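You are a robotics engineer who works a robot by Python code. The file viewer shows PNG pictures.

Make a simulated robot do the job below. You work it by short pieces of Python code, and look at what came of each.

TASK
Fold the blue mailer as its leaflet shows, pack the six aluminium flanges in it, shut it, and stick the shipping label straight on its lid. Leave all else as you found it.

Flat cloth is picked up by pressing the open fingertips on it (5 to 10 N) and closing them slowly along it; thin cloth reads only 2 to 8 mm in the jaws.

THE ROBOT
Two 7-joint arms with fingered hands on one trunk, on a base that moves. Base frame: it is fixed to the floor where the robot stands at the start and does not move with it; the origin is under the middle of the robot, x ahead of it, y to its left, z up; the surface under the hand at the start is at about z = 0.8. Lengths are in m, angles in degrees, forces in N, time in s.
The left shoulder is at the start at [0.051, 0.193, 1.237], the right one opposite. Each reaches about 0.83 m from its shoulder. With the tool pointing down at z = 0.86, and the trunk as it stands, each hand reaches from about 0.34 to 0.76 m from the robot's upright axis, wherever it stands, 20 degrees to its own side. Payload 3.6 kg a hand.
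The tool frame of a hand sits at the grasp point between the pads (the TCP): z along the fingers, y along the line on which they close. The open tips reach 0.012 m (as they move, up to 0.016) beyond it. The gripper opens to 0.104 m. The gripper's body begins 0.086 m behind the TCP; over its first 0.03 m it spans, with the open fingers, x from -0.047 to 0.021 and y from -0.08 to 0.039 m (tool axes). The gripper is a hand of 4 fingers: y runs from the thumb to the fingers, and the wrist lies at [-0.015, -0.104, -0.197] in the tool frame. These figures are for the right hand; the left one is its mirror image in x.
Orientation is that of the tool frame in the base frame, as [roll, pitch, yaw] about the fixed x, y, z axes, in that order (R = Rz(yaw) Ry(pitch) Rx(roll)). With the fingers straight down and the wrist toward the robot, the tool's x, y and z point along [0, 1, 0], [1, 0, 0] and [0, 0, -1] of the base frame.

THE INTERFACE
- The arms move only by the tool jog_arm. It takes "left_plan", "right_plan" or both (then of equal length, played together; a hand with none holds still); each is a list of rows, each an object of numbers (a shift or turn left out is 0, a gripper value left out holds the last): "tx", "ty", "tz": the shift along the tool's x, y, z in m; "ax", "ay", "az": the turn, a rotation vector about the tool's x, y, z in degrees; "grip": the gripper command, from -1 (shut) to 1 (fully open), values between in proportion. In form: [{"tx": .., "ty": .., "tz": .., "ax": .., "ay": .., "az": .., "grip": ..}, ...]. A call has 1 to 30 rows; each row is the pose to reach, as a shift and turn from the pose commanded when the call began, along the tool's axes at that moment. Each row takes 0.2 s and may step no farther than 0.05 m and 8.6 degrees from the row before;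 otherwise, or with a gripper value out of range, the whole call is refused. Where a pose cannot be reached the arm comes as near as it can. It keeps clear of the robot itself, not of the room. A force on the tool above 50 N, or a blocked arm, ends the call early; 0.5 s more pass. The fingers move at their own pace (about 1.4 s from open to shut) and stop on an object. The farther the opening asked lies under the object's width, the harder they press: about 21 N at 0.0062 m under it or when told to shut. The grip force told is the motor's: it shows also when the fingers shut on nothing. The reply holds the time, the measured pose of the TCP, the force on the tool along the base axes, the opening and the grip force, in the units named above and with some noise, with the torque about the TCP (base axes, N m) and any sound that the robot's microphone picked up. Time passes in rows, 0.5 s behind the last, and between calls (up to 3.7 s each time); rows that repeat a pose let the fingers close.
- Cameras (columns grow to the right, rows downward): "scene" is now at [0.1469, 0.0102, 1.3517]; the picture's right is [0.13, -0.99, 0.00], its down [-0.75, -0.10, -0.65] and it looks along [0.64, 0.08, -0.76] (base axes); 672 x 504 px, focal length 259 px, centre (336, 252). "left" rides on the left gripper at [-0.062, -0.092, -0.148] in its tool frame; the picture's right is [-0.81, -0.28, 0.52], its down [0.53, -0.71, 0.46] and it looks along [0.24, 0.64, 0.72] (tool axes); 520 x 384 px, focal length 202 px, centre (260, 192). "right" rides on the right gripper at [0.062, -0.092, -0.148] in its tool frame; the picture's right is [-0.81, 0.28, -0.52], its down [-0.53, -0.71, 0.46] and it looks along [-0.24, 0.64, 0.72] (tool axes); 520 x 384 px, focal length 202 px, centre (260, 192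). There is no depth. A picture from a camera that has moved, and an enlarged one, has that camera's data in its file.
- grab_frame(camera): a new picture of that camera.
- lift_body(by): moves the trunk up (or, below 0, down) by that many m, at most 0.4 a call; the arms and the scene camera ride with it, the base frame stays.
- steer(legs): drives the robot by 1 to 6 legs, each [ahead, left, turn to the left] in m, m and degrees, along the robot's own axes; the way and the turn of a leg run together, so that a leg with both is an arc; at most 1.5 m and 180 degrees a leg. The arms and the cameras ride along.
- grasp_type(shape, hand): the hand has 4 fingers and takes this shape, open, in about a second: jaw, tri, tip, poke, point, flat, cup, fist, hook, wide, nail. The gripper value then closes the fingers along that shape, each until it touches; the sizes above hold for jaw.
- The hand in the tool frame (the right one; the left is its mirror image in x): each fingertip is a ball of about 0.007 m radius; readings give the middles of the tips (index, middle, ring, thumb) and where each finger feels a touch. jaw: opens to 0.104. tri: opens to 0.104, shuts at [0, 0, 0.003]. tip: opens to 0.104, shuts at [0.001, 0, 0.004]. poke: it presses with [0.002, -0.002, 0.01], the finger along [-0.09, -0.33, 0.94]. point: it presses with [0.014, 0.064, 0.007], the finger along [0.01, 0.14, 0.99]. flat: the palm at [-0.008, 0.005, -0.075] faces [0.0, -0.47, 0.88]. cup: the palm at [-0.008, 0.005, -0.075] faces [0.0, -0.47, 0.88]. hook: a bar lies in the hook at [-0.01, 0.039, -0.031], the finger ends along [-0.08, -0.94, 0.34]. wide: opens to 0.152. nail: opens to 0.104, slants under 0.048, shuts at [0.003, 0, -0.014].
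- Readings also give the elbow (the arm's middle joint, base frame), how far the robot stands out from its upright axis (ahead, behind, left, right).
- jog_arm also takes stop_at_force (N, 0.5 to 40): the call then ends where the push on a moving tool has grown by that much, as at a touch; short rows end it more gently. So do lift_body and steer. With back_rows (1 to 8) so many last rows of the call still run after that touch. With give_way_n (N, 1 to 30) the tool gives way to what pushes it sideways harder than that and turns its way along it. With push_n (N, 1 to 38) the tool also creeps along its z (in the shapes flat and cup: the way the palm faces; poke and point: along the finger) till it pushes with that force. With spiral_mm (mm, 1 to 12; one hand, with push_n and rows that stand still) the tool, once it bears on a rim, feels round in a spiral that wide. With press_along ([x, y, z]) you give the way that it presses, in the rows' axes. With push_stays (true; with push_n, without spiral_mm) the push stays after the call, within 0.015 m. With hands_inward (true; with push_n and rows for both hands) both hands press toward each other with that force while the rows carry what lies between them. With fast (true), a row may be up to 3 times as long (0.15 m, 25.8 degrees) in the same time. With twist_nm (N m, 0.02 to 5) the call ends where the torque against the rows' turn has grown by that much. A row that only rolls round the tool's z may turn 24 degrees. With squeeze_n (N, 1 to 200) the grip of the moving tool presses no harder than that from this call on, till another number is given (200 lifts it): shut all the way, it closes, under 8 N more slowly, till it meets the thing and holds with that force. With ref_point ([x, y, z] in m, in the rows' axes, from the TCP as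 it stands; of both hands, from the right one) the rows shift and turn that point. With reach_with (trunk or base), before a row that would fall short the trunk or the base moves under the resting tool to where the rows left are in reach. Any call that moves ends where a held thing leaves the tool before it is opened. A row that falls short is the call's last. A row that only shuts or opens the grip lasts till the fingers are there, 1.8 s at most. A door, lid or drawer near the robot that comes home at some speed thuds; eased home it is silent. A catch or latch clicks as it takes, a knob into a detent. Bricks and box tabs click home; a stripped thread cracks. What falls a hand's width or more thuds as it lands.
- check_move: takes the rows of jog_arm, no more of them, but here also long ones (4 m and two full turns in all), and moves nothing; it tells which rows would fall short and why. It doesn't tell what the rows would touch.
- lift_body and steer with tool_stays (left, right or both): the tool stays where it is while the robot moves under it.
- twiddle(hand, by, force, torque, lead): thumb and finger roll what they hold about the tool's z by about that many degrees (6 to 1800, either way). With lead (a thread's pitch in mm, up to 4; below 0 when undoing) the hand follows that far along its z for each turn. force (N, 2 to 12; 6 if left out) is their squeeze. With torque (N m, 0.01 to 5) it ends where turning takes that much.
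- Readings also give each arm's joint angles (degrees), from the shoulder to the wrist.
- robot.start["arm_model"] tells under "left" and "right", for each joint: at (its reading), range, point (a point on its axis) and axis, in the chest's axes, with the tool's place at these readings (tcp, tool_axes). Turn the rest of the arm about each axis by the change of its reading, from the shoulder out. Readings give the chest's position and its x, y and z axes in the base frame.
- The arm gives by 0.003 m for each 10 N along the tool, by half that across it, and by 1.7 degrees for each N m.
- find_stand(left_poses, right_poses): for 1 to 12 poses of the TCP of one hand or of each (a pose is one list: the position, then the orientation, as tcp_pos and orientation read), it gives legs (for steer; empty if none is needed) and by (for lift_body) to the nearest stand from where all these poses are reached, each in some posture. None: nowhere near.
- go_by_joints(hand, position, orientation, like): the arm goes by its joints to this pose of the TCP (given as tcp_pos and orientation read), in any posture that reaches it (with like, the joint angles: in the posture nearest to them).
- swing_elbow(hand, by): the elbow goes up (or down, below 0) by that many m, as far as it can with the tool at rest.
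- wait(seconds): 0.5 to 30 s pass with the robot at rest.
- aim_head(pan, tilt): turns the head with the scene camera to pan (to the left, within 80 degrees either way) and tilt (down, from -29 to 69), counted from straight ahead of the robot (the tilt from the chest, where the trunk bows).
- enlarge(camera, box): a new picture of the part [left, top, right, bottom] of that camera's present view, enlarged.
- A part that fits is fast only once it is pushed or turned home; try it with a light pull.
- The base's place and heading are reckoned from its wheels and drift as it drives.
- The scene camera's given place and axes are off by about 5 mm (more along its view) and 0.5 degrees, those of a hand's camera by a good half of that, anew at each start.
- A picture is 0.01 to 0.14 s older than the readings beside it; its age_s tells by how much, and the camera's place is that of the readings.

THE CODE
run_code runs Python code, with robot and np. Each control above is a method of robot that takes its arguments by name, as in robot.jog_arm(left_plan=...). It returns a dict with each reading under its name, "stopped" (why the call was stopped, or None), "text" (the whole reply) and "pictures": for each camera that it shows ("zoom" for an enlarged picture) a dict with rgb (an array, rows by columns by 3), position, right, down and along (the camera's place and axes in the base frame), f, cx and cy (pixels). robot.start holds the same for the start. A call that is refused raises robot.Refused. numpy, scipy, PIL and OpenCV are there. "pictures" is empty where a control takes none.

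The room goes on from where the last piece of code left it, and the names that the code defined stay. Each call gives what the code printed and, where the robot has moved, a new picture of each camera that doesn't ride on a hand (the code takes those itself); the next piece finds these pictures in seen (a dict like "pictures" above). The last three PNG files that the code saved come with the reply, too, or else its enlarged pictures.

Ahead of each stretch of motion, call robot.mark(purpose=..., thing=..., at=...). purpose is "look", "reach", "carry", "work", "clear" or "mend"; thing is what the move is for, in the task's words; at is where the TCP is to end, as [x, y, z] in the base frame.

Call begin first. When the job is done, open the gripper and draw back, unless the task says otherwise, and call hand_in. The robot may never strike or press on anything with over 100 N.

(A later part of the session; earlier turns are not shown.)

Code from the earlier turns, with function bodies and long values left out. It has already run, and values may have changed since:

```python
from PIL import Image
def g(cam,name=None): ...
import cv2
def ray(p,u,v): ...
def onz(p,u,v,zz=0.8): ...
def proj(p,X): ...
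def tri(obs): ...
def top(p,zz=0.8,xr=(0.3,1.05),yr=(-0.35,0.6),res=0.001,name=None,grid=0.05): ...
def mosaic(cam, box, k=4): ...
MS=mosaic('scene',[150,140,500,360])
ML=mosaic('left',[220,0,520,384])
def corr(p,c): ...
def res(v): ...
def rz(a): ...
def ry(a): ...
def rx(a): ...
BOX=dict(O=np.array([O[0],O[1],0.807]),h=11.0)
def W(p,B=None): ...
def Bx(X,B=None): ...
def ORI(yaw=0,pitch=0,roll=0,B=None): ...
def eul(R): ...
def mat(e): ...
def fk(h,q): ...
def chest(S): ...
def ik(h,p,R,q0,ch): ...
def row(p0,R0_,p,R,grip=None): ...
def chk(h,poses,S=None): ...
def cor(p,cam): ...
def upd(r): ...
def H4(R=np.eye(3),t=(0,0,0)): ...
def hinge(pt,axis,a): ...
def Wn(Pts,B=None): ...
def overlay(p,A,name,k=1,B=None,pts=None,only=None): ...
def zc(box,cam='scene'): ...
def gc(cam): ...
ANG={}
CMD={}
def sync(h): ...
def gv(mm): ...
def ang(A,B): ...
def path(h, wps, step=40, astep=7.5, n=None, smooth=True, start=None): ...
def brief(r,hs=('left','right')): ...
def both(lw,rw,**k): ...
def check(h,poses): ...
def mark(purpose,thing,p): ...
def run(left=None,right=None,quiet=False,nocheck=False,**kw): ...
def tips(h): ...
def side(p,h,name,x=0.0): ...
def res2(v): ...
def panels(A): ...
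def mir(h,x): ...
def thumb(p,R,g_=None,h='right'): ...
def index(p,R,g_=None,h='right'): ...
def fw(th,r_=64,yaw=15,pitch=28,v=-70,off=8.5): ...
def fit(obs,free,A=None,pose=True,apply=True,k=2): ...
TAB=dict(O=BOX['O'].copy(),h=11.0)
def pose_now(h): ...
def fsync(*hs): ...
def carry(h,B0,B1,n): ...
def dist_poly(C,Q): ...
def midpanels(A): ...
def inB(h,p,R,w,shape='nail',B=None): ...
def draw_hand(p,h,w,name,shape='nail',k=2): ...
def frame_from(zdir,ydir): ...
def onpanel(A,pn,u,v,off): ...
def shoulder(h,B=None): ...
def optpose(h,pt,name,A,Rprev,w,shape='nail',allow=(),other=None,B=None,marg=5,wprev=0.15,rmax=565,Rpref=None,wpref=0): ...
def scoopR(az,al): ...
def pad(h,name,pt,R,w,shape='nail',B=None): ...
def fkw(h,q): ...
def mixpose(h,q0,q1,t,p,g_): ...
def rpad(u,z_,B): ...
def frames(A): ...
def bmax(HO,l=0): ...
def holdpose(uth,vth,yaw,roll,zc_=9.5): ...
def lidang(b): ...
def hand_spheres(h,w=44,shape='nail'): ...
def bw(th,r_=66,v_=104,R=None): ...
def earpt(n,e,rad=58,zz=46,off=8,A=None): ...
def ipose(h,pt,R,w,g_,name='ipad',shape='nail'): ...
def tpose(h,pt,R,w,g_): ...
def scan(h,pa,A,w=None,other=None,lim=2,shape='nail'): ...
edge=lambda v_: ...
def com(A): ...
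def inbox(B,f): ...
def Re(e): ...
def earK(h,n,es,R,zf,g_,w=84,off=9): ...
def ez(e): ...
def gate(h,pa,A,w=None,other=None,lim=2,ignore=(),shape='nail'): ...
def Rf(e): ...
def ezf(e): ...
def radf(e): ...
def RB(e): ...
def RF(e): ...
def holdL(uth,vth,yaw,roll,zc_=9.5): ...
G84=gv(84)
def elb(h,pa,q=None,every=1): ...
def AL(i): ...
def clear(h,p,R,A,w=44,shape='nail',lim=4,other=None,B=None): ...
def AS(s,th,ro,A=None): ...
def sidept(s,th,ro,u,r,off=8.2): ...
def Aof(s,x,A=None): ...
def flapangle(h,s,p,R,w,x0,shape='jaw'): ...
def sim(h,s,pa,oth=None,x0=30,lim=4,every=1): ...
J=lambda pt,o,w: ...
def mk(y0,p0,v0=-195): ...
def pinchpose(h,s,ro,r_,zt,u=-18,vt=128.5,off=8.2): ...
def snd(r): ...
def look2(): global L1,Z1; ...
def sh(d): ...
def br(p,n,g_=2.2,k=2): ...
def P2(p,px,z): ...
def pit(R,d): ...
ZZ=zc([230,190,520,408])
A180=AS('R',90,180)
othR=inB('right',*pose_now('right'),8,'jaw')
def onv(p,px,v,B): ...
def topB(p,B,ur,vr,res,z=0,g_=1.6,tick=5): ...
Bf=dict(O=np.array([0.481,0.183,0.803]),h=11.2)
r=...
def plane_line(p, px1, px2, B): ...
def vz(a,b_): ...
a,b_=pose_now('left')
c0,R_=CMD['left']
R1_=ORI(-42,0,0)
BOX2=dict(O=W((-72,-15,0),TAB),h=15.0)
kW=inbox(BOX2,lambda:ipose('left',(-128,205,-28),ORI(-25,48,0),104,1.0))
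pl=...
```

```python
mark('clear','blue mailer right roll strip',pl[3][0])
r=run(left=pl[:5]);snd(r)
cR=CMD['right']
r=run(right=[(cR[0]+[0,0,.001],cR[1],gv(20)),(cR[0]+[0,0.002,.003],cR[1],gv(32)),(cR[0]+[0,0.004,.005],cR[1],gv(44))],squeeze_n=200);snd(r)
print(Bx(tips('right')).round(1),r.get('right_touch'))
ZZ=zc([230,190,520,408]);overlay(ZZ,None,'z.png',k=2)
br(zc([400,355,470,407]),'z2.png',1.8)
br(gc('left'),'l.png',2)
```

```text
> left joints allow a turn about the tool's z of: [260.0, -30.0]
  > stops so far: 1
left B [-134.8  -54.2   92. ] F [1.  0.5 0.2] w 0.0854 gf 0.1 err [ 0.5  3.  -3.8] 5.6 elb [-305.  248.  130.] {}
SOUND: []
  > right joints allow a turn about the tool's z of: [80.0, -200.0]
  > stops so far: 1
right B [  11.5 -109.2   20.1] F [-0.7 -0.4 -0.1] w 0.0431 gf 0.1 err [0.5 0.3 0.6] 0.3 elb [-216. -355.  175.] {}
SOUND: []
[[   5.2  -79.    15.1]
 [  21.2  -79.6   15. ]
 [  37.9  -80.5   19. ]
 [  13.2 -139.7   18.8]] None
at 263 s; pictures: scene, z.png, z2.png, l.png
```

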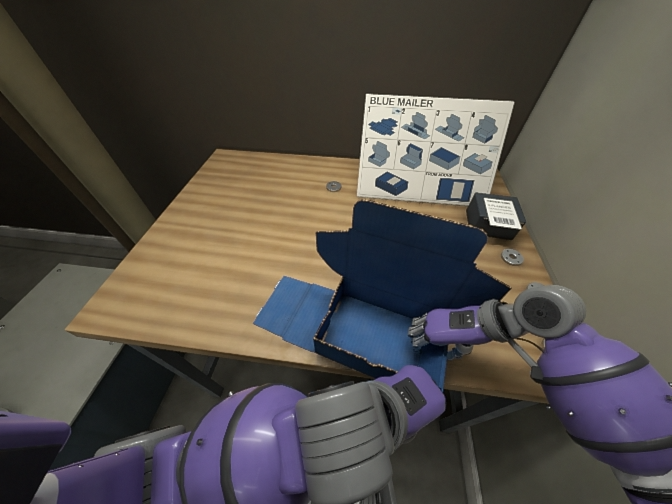

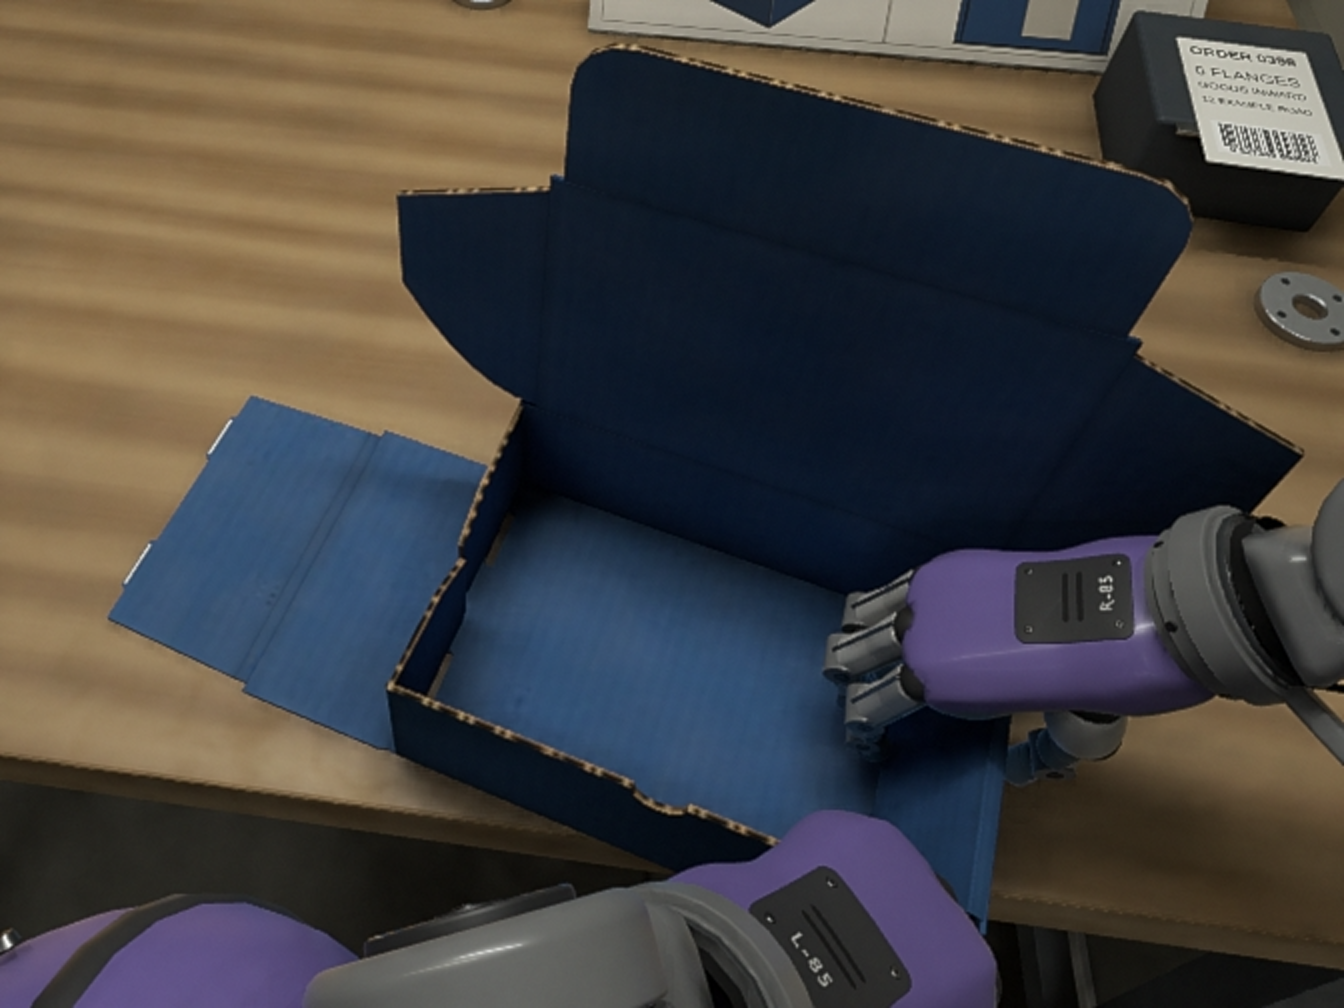

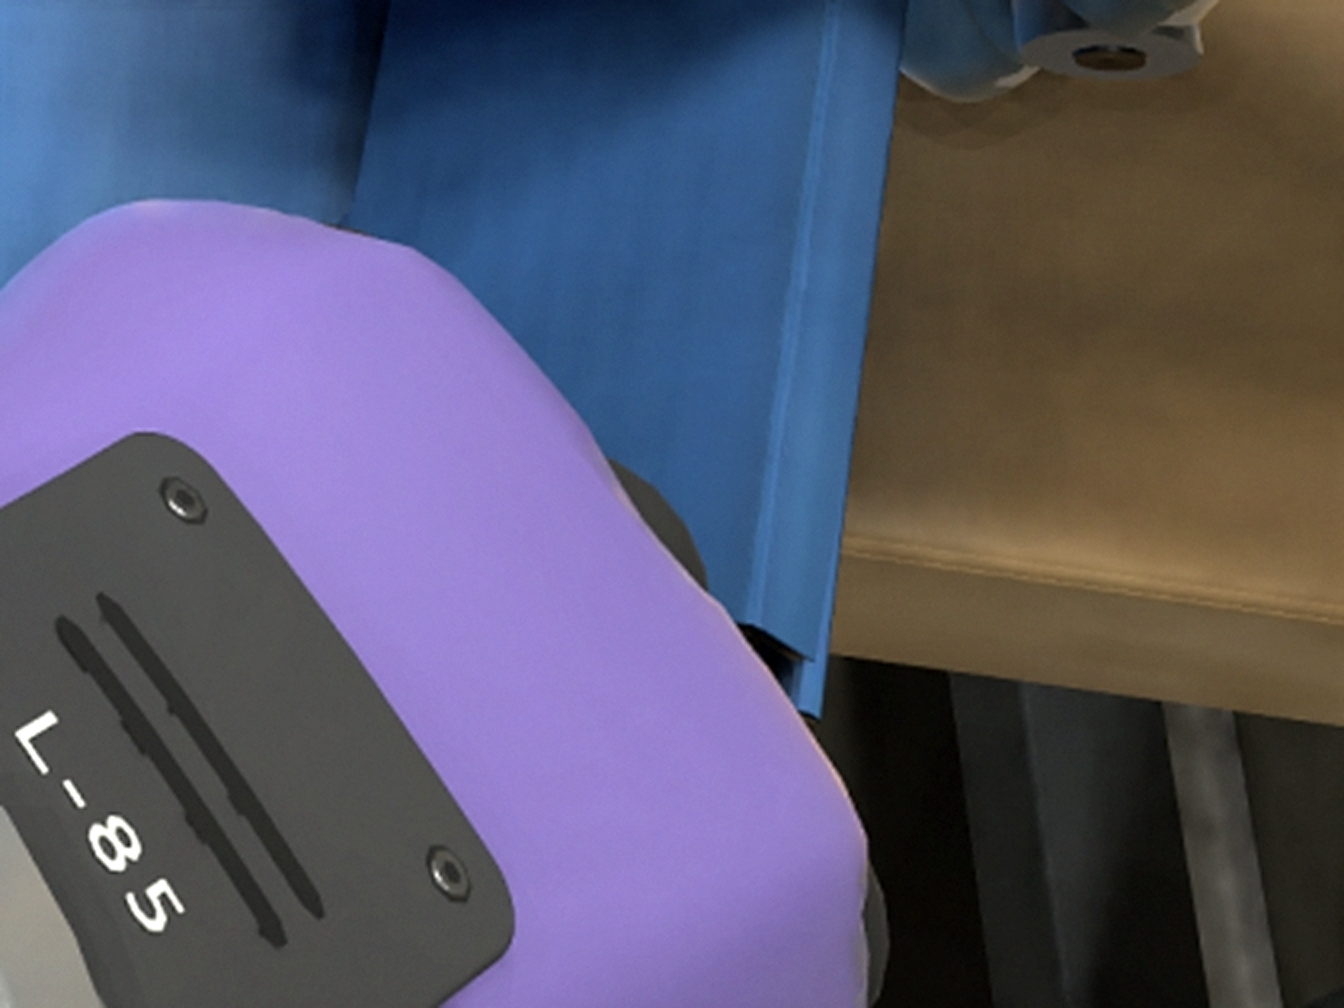

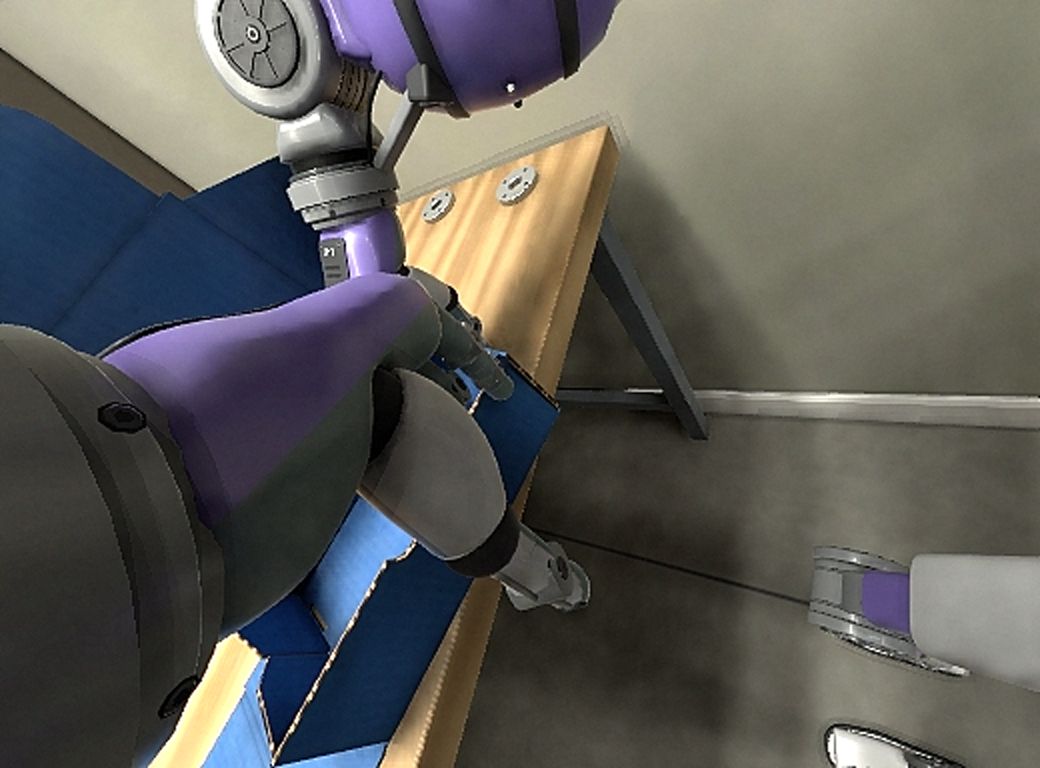

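```python
Image.fromarray(topB(ML,Bf,(65,175),(-205,-85),0.12,g_=2.0)).save('a.png')
Image.fromarray(topB(MS,Bf,(-175,-65),(-205,-85),0.12,g_=2.0)).save('b.png')
Image.fromarray(topB(MS,Bf,(65,175),(-205,-85),0.12,g_=2.0)).save('c.png')
```

```text
at 263 s; pictures: a.png, b.png, c.png
```

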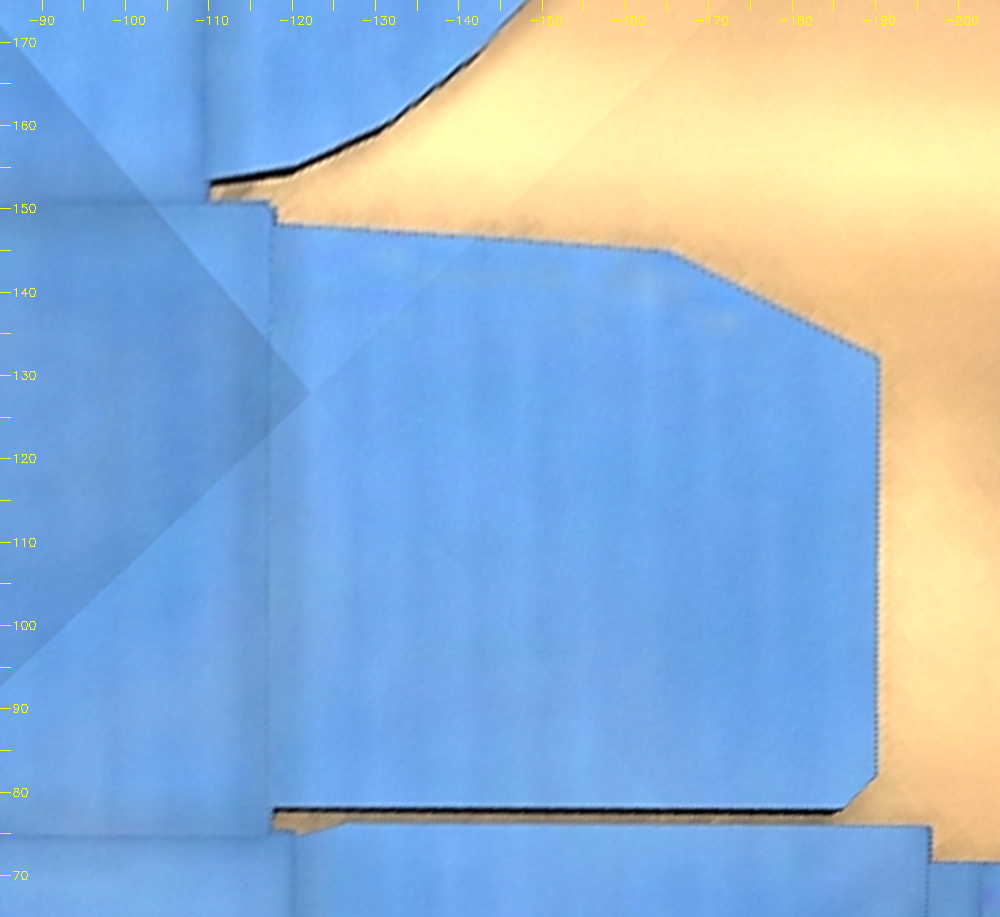

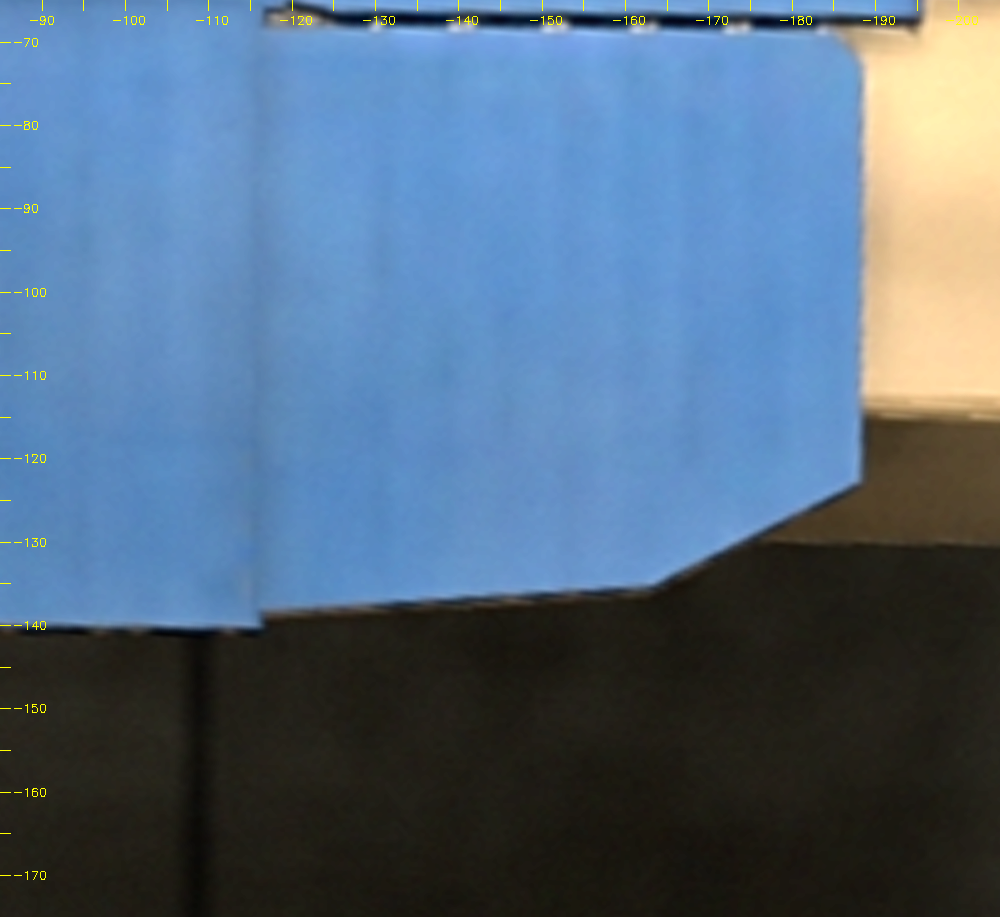

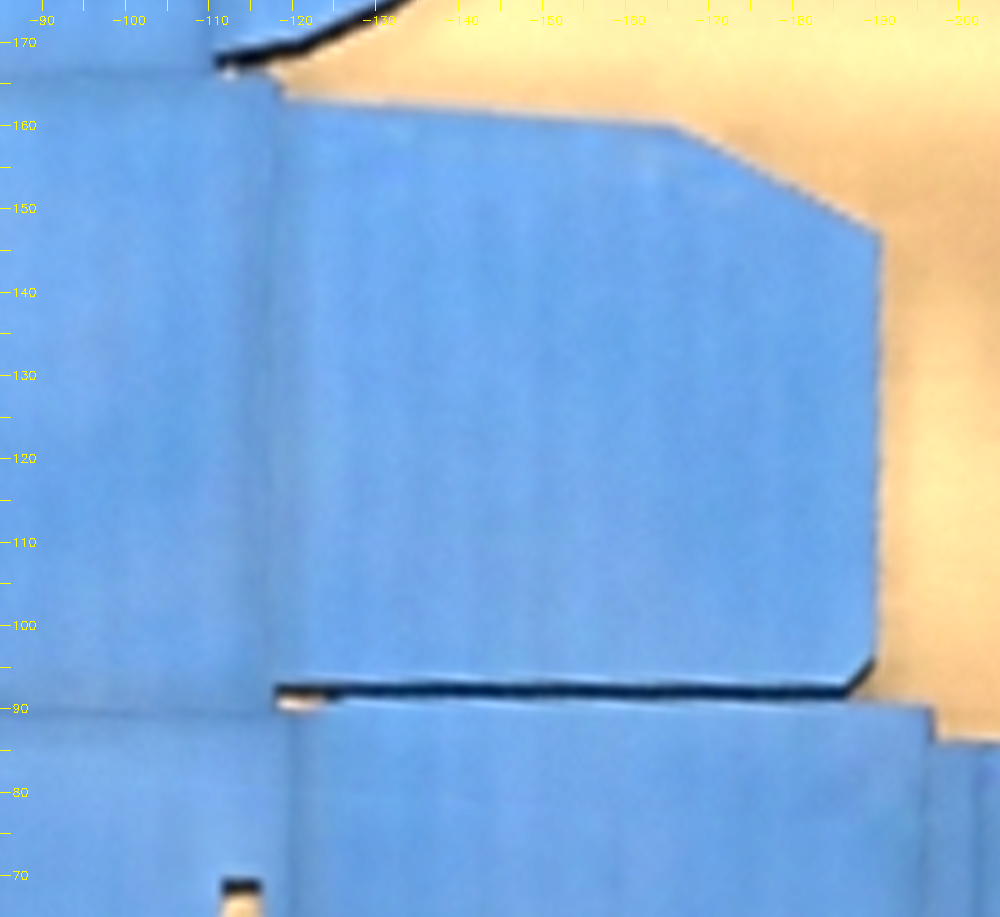

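```python
A=AS('R',90,160);A.update(wL=5,wR=2);A['rR']=65;A['iR']=95
Lz=gc('left');Rz_=zc([130,80,370,260],'right');br(Rz_,'r.png',2)
obs=[(ZZ,'iL',(70.3,271),(253,397)),(ZZ,'iL',(-70.3,271),(109,618)),(ZZ,'sL',(77,192.5),(386,431)),(ZZ,'sL',(-77,192.5),(243,690)),(ZZ,'f',(-150.5,114),(392,686)),(ZZ,'sR',(-77,-192.5),(982,932)),
(ZZ,'wR',(269.5,-171.5),(1303,453)),(ZZ,'wL',(269.5,171.5),(398,194)),(ZZ,'b',(151.5,114),(521,400)),(ZZ,'f',(-77,114),(396,752))]
B,a=fit(obs,['f','b','sR'],A=A,apply=False)
overlay(ZZ,a,'z.png',k=2,B=B)
```

```text
shift [9.3 0.2 0. ] h -3.37 {'f': np.float64(91.8), 'b': np.float64(89.3), 'sR': np.float64(88.0)} res mm [-1.  -0.8 -0.8  0.1 -0.5 -0.1  0.1  0.2 -0.8 -0.4  0.  -0.1  0.3  0.4  0.2  0.4  1.3 -1.1  1.1  0.7]
at 263 s; pictures: r.png, z.png
```

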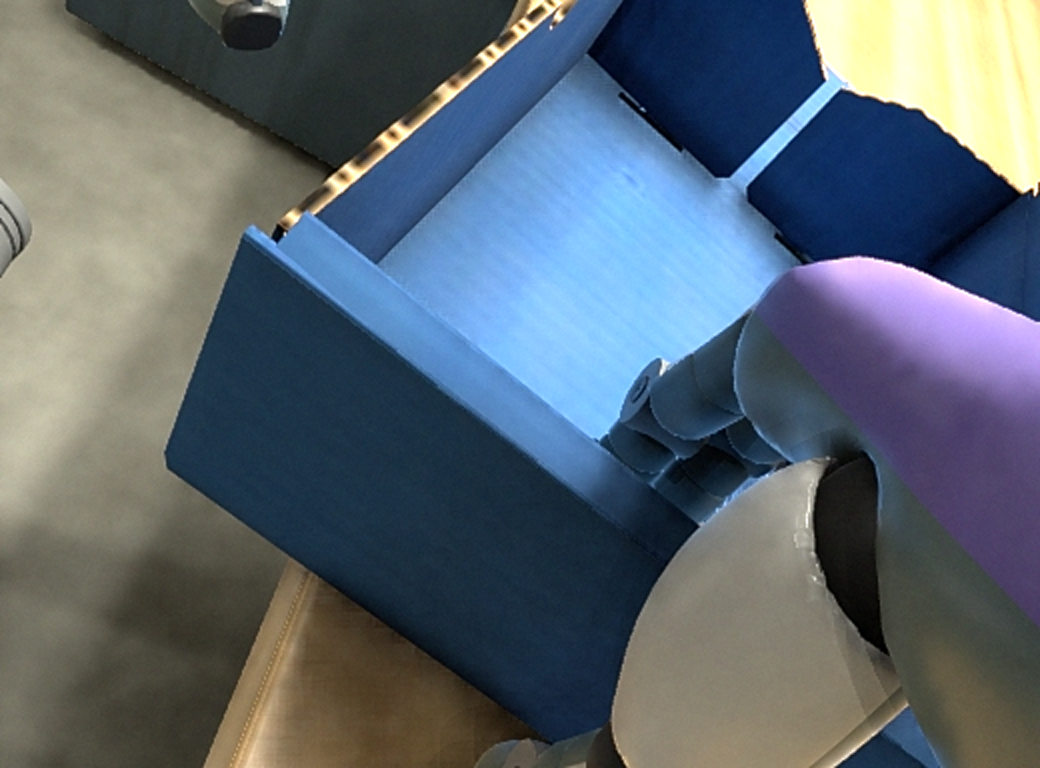

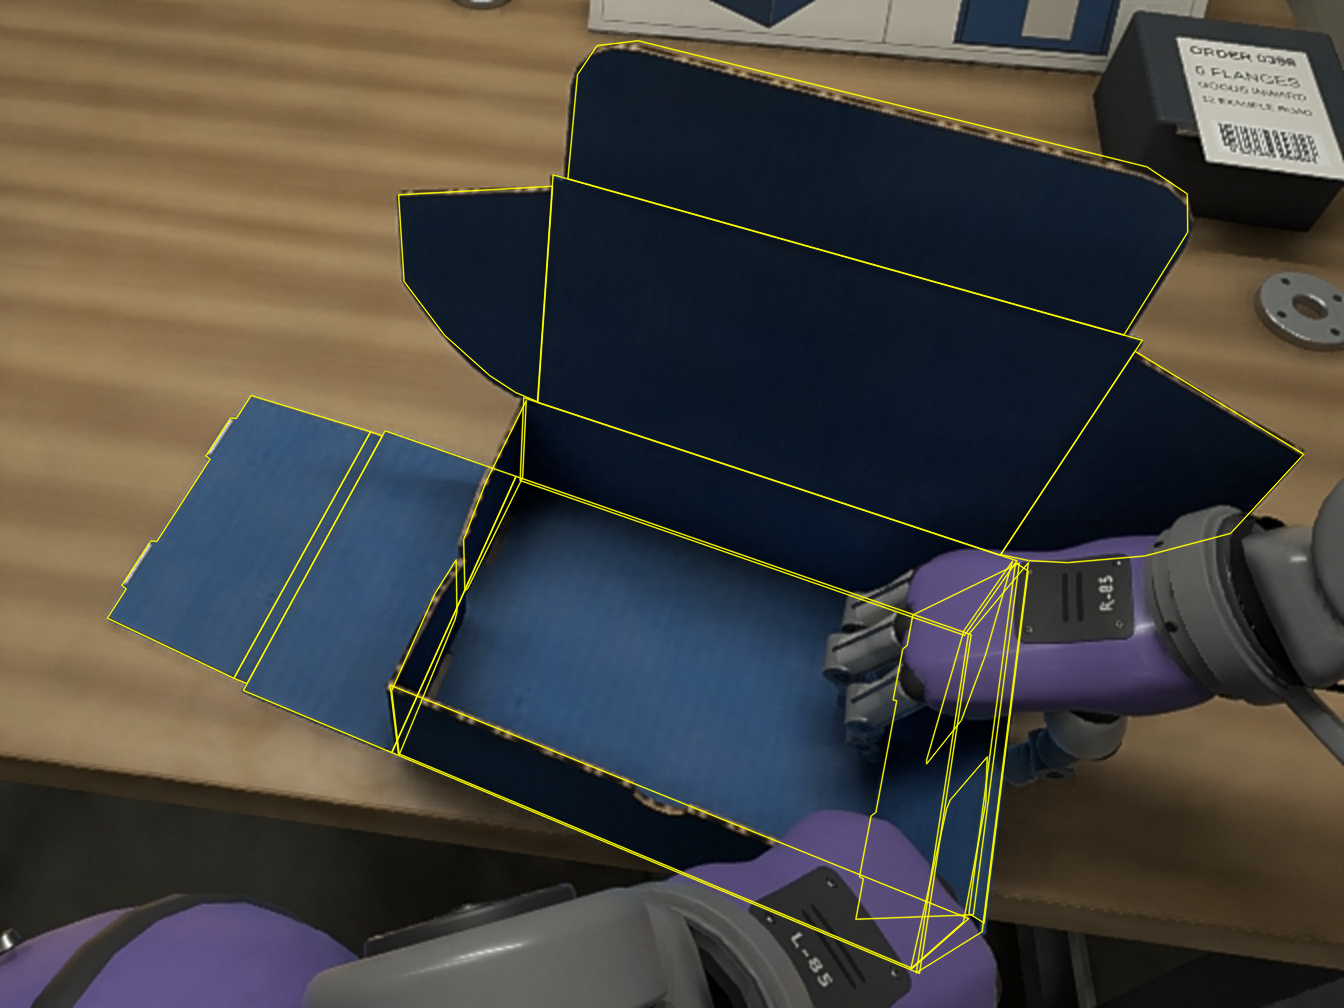

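```python
import inspect
ps=gc('scene'); pl_=gc('left'); pr_=gc('right')
print(type(ps), ps.keys())
z=zc([230,190,520,408])
from PIL import Image
Image.fromarray(ps['rgb']).save('/tmp/s.png')
br(pr_,'/tmp/r.png'); br(z,'/tmp/z.png',1.3,1)
```

```text
<class 'dict'> dict_keys(['position', 'right', 'down', 'along', 'f', 'cx', 'cy', 'age_s', 'rgb'])
at 263 s; pictures: s.png, r.png, z.png
```

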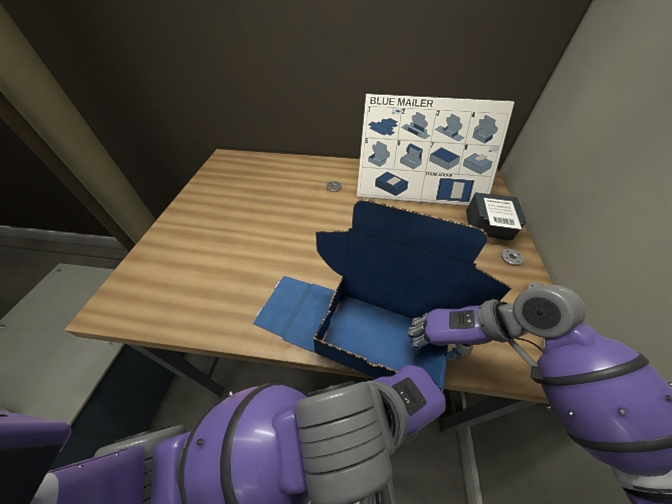

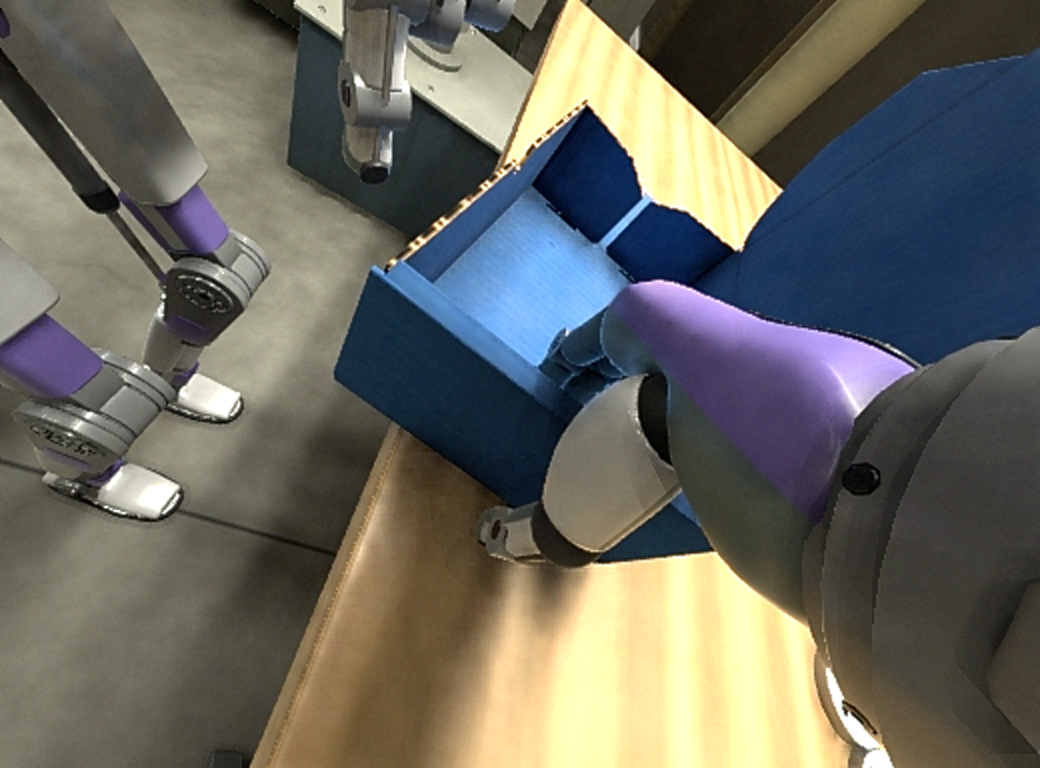

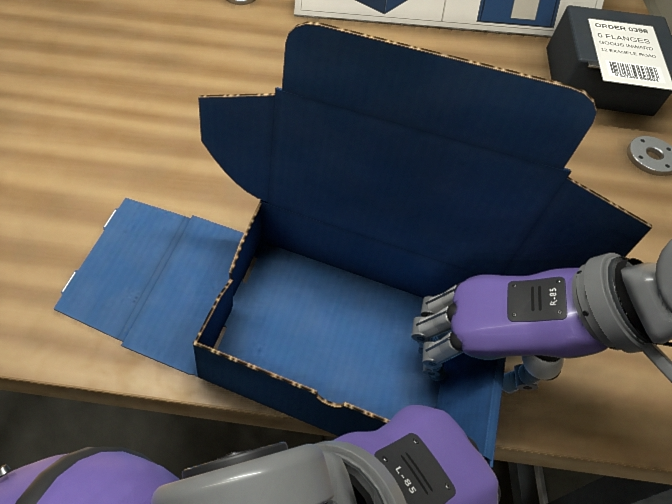

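```python
z1=zc([165,110,235,162],'right'); br(z1,'/tmp/z1.png',2.2,2)
z2=zc([360,135,430,188]); br(z2,'/tmp/z2.png',1.2,1)
z3=zc([245,265,315,325]); br(z3,'/tmp/z3.png',1.5,1)
```

```text
at 263 s; pictures: z1.png, z2.png, z3.png
```

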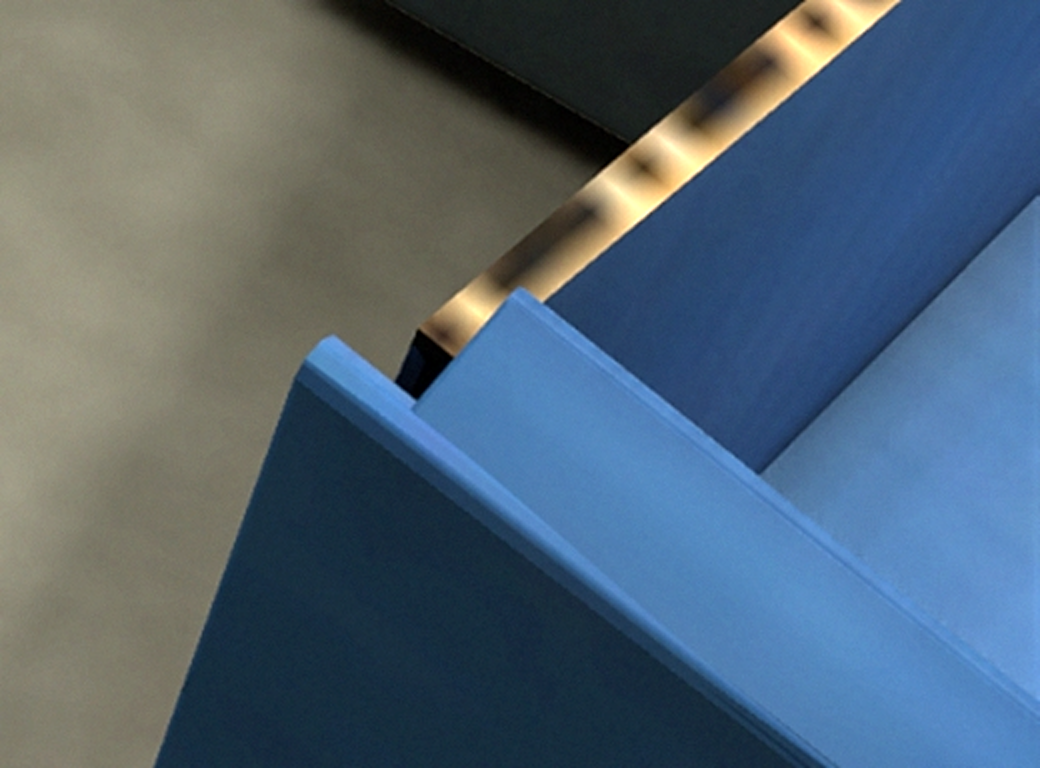

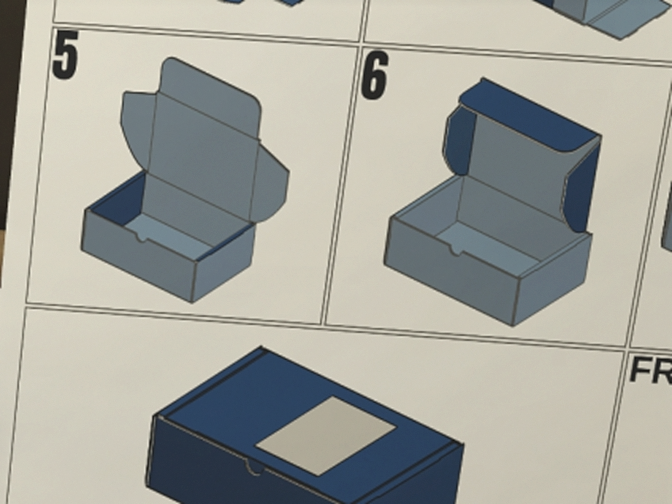

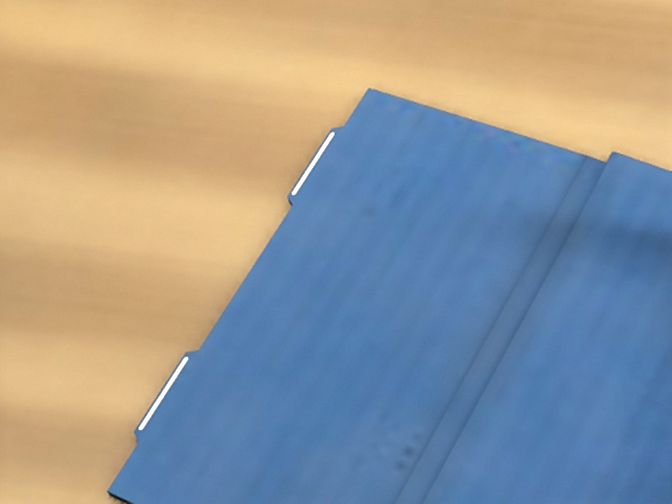

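```python
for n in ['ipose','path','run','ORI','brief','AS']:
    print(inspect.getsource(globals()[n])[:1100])
BOX.update(B); fsync('left','right')
print('right',Bx(CMD['right'][0]),'tips',np.round(Bx(tips('right')),1))
print('left',Bx(CMD['left'][0]),np.round(Bx(tips('left')),1))
print(Bx(BOX['O'],TAB),Bx(BOX2['O'],TAB))
```

```text
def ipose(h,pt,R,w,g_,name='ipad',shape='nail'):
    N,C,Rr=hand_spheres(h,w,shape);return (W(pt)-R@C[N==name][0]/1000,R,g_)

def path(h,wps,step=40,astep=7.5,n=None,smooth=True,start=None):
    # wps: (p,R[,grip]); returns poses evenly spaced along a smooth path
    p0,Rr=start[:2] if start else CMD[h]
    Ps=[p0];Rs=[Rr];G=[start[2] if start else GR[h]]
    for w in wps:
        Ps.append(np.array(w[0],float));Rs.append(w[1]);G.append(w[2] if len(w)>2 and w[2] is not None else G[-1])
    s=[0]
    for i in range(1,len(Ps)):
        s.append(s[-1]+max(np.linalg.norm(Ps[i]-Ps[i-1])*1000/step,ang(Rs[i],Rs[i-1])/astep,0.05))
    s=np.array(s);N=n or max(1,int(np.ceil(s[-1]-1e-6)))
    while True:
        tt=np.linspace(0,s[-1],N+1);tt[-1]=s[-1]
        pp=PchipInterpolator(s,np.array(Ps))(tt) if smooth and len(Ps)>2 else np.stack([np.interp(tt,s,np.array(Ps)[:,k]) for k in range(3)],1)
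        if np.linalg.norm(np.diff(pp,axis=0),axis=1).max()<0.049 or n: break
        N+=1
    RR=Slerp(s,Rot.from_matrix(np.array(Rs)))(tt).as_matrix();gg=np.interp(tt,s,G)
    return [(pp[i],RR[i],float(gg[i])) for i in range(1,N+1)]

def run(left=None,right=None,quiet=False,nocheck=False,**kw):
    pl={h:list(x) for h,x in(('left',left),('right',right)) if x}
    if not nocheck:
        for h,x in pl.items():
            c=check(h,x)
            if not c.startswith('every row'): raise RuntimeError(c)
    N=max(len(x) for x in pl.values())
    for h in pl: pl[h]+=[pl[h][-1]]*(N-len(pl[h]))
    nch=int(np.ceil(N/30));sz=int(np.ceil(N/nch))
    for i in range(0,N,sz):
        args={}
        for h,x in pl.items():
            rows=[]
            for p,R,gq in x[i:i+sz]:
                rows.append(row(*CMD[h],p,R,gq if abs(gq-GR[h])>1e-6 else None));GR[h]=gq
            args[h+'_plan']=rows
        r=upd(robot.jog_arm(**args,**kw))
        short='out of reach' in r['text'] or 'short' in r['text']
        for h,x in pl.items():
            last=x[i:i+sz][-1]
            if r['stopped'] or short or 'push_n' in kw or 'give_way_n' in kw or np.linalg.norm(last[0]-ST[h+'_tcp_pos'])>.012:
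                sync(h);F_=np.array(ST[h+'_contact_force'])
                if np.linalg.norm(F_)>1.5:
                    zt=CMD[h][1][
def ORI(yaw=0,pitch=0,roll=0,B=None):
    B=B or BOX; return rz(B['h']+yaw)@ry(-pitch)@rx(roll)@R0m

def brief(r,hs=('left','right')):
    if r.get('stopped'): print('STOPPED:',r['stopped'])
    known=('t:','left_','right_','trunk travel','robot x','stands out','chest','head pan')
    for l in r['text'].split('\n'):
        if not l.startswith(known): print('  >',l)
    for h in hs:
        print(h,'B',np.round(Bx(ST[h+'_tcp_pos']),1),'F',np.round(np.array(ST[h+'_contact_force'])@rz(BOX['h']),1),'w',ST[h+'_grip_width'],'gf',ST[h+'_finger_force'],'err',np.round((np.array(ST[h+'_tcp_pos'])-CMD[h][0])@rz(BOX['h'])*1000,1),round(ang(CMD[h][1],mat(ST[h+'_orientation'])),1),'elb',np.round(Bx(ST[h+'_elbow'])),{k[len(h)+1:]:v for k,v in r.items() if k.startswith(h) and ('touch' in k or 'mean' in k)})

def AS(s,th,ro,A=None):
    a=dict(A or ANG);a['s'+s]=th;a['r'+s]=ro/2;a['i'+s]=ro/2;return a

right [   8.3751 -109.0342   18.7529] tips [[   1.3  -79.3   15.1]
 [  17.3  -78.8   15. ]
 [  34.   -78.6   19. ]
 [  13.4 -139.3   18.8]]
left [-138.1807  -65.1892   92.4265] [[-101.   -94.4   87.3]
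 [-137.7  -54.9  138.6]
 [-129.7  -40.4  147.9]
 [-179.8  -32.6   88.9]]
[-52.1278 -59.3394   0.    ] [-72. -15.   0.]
at 263 s; pictures: none, as the robot has not moved
```

```python
Rp=ORI(90,0,0); pp_=W((8,-115,19))
pa=path('right',[(pp_,Rp,gv(20))],n=3)+[(pp_,Rp,-1)]
# preview of the drag
def interpB(B0,B1,t): return dict(O=B0['O']*(1-t)+B1['O']*t,h=B0['h']*(1-t)+B1['h']*t)
Bs=[interpB(BOX,BOX2,t) for t in (0.08,0.25,0.5,0.75,0.92,1)]
dr=[(W((8,-115,19.5),b),ORI(90,0,0,b),-1) for b in Bs]
lw=[inbox(b,lambda:ipose('left',(-101+39*t,-94+2*t,87+8*np.sqrt(t)),ORI(-40,6,0),84,G84)) for b,t in zip(Bs,(0.08,0.25,0.5,0.75,0.92,1))]
print(check('right',pa+dr)); print(check('left',lw))
elb('right',pa+dr,every=3); elb('left',lw,every=2)
oth=inB('right',*dr[-1][:2],9,'jaw',BOX2)
A1=dict(ANG,sR=90,rR=76,iR=104)
print(inbox(BOX2,lambda:clear('left',*lw[-1][:2],A1,84,'nail',10,other=oth)))
for pt in [(-66,-92,68),(-35,-110,85)]:
    print(pt,inbox(BOX2,lambda:clear('left',*ipose('left',pt,ORI(-40,6,0),84,G84)[:2],A1,84,'nail',10,other=oth)), check('left',[inbox(BOX2,lambda:ipose('left',pt,ORI(-40,6,0),84,G84))]))
```

```text
every row is in reach
every row is in reach
[-343. -370.  175.] [ -75. -269.  219.] 0.0 [ 20.  35. -12. 115.  64. -82. -54.]
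[-354. -376.  178.] [ -84. -278.  216.] 0.0 [ 18.  36. -10. 116.  64. -79. -52.]
[-326. -359.  170.] [ -59. -258.  217.] 0.0 [ 24.  33. -14. 112.  65. -85. -58.]
[-298. -338.  164.] [ -34. -232.  217.] 0.0 [ 30.  29. -18. 108.  65. -90. -64.]
[-334.  265.  133.] [-262.   23.  273.] 0.0 [ 25.  19. -66. 141.  -1. -84.  18.]
[-331.  252.  130.] [-263.   12.  277.] 0.0 [ 26.  17. -67. 140.  -7. -87.  24.]
[-325.  244.  130.] [-259.    5.  279.] 0.0 [ 27.  15. -67. 139. -11. -91.  30.]
{}
(-66, -92, 68) {'imid/f': 7, 'idist/f': 7, 'ipad/f': 1, 'imid/rR': 10, 'idist/rR': 10, 'imid/iR': 10, 'idist/iR': 10} every row is in reach
(-35, -110, 85) {'ipad/sR': 4, 'ipad/rR': 0, 'ipad/iR': 0, 'idist/other palm': 13} every row is in reach
at 263 s; pictures: scene
```

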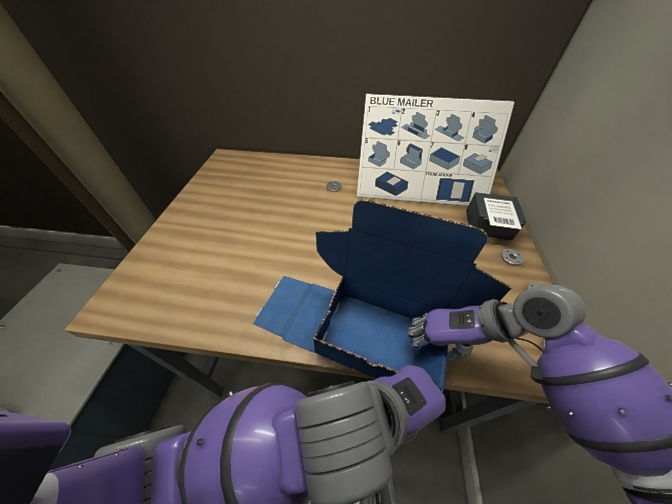

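```python
mark('reach','right side wall of the blue mailer',pp_)
r=run(right=pa,squeeze_n=13); snd(r)
print(np.round(Bx(tips('right')),1))
if not r['stopped']:
    mark('carry','blue mailer',dr[-1][0])
    r=run(left=lw,right=dr); snd(r)
    print([l for l in r['text'].split('\n') if 'stands out' in l])
    BOX.update(BOX2)
    print(np.round(Bx(tips('right')),1))
    pl_=gc('left');pr_=gc('right');z=zc([230,190,520,408])
    A1=dict(ANG,sR=90,rR=76,iR=104,f=91.8,b=89.3)
    overlay(z,A1,'/tmp/z.png',2); overlay(pl_,A1,'/tmp/l.png',2); overlay(pr_,A1,'/tmp/r.png',2)
```

```text
> right joints allow a turn about the tool's z of: [80.0, -210.0]
  > stops so far: 1
right B [   9.8 -115.6   19.9] F [0.4 0.6 0.1] w 0.0182 gf 13.2 err [ 1.8 -0.6  0.9] 0.2 elb [-215. -376.  170.] {'touch': [[0.0068, 0.007, 0.0036], [-0.011, 0.0075, 0.0017], [-0.0277, 0.0082, 0.0009], [0.0012, -0.0001, 0.0008]]}
SOUND: []
[[   3.5 -101.7   16.7]
 [  20.8 -101.6   17.9]
 [  38.4 -101.5   19. ]
 [   8.5 -122.2   20.3]]
  > left joints allow a turn about the tool's z of: [280.0, -20.0]
  > right joints allow a turn about the tool's z of: [90.0, -180.0]
  > stops so far: 1
left B [-107.   -47.3   91.9] F [-0.2 -0.4 -0.9] w 0.0862 gf 0.1 err [-1.8  2.6 -2. ] 0.3 elb [-353.  221.  125.] {}
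right B [ 13.2 -69.   19.6] F [0.3 0.8 0. ] w 0.0119 gf 12.6 err [-0.3 -0.4  0.1] 0.3 elb [-162. -341.  170.] {'touch': [[0.0066, 0.0081, 0.0038], [-0.0092, 0.0062, 0.0029], [-0.027, 0.0038, -0.0009], [0.0009, -0.0016, 0.001]]}
SOUND: []
['stands out: [0.436, 0.26, 0.322, 0.419]']
[[   2.2 -103.7   15.4]
 [  17.7 -105.    16.6]
 [  35.1 -105.7   20.3]
 [   6.1 -122.7   19.5]]
at 266 s; pictures: scene, z.png, l.png, r.png
```

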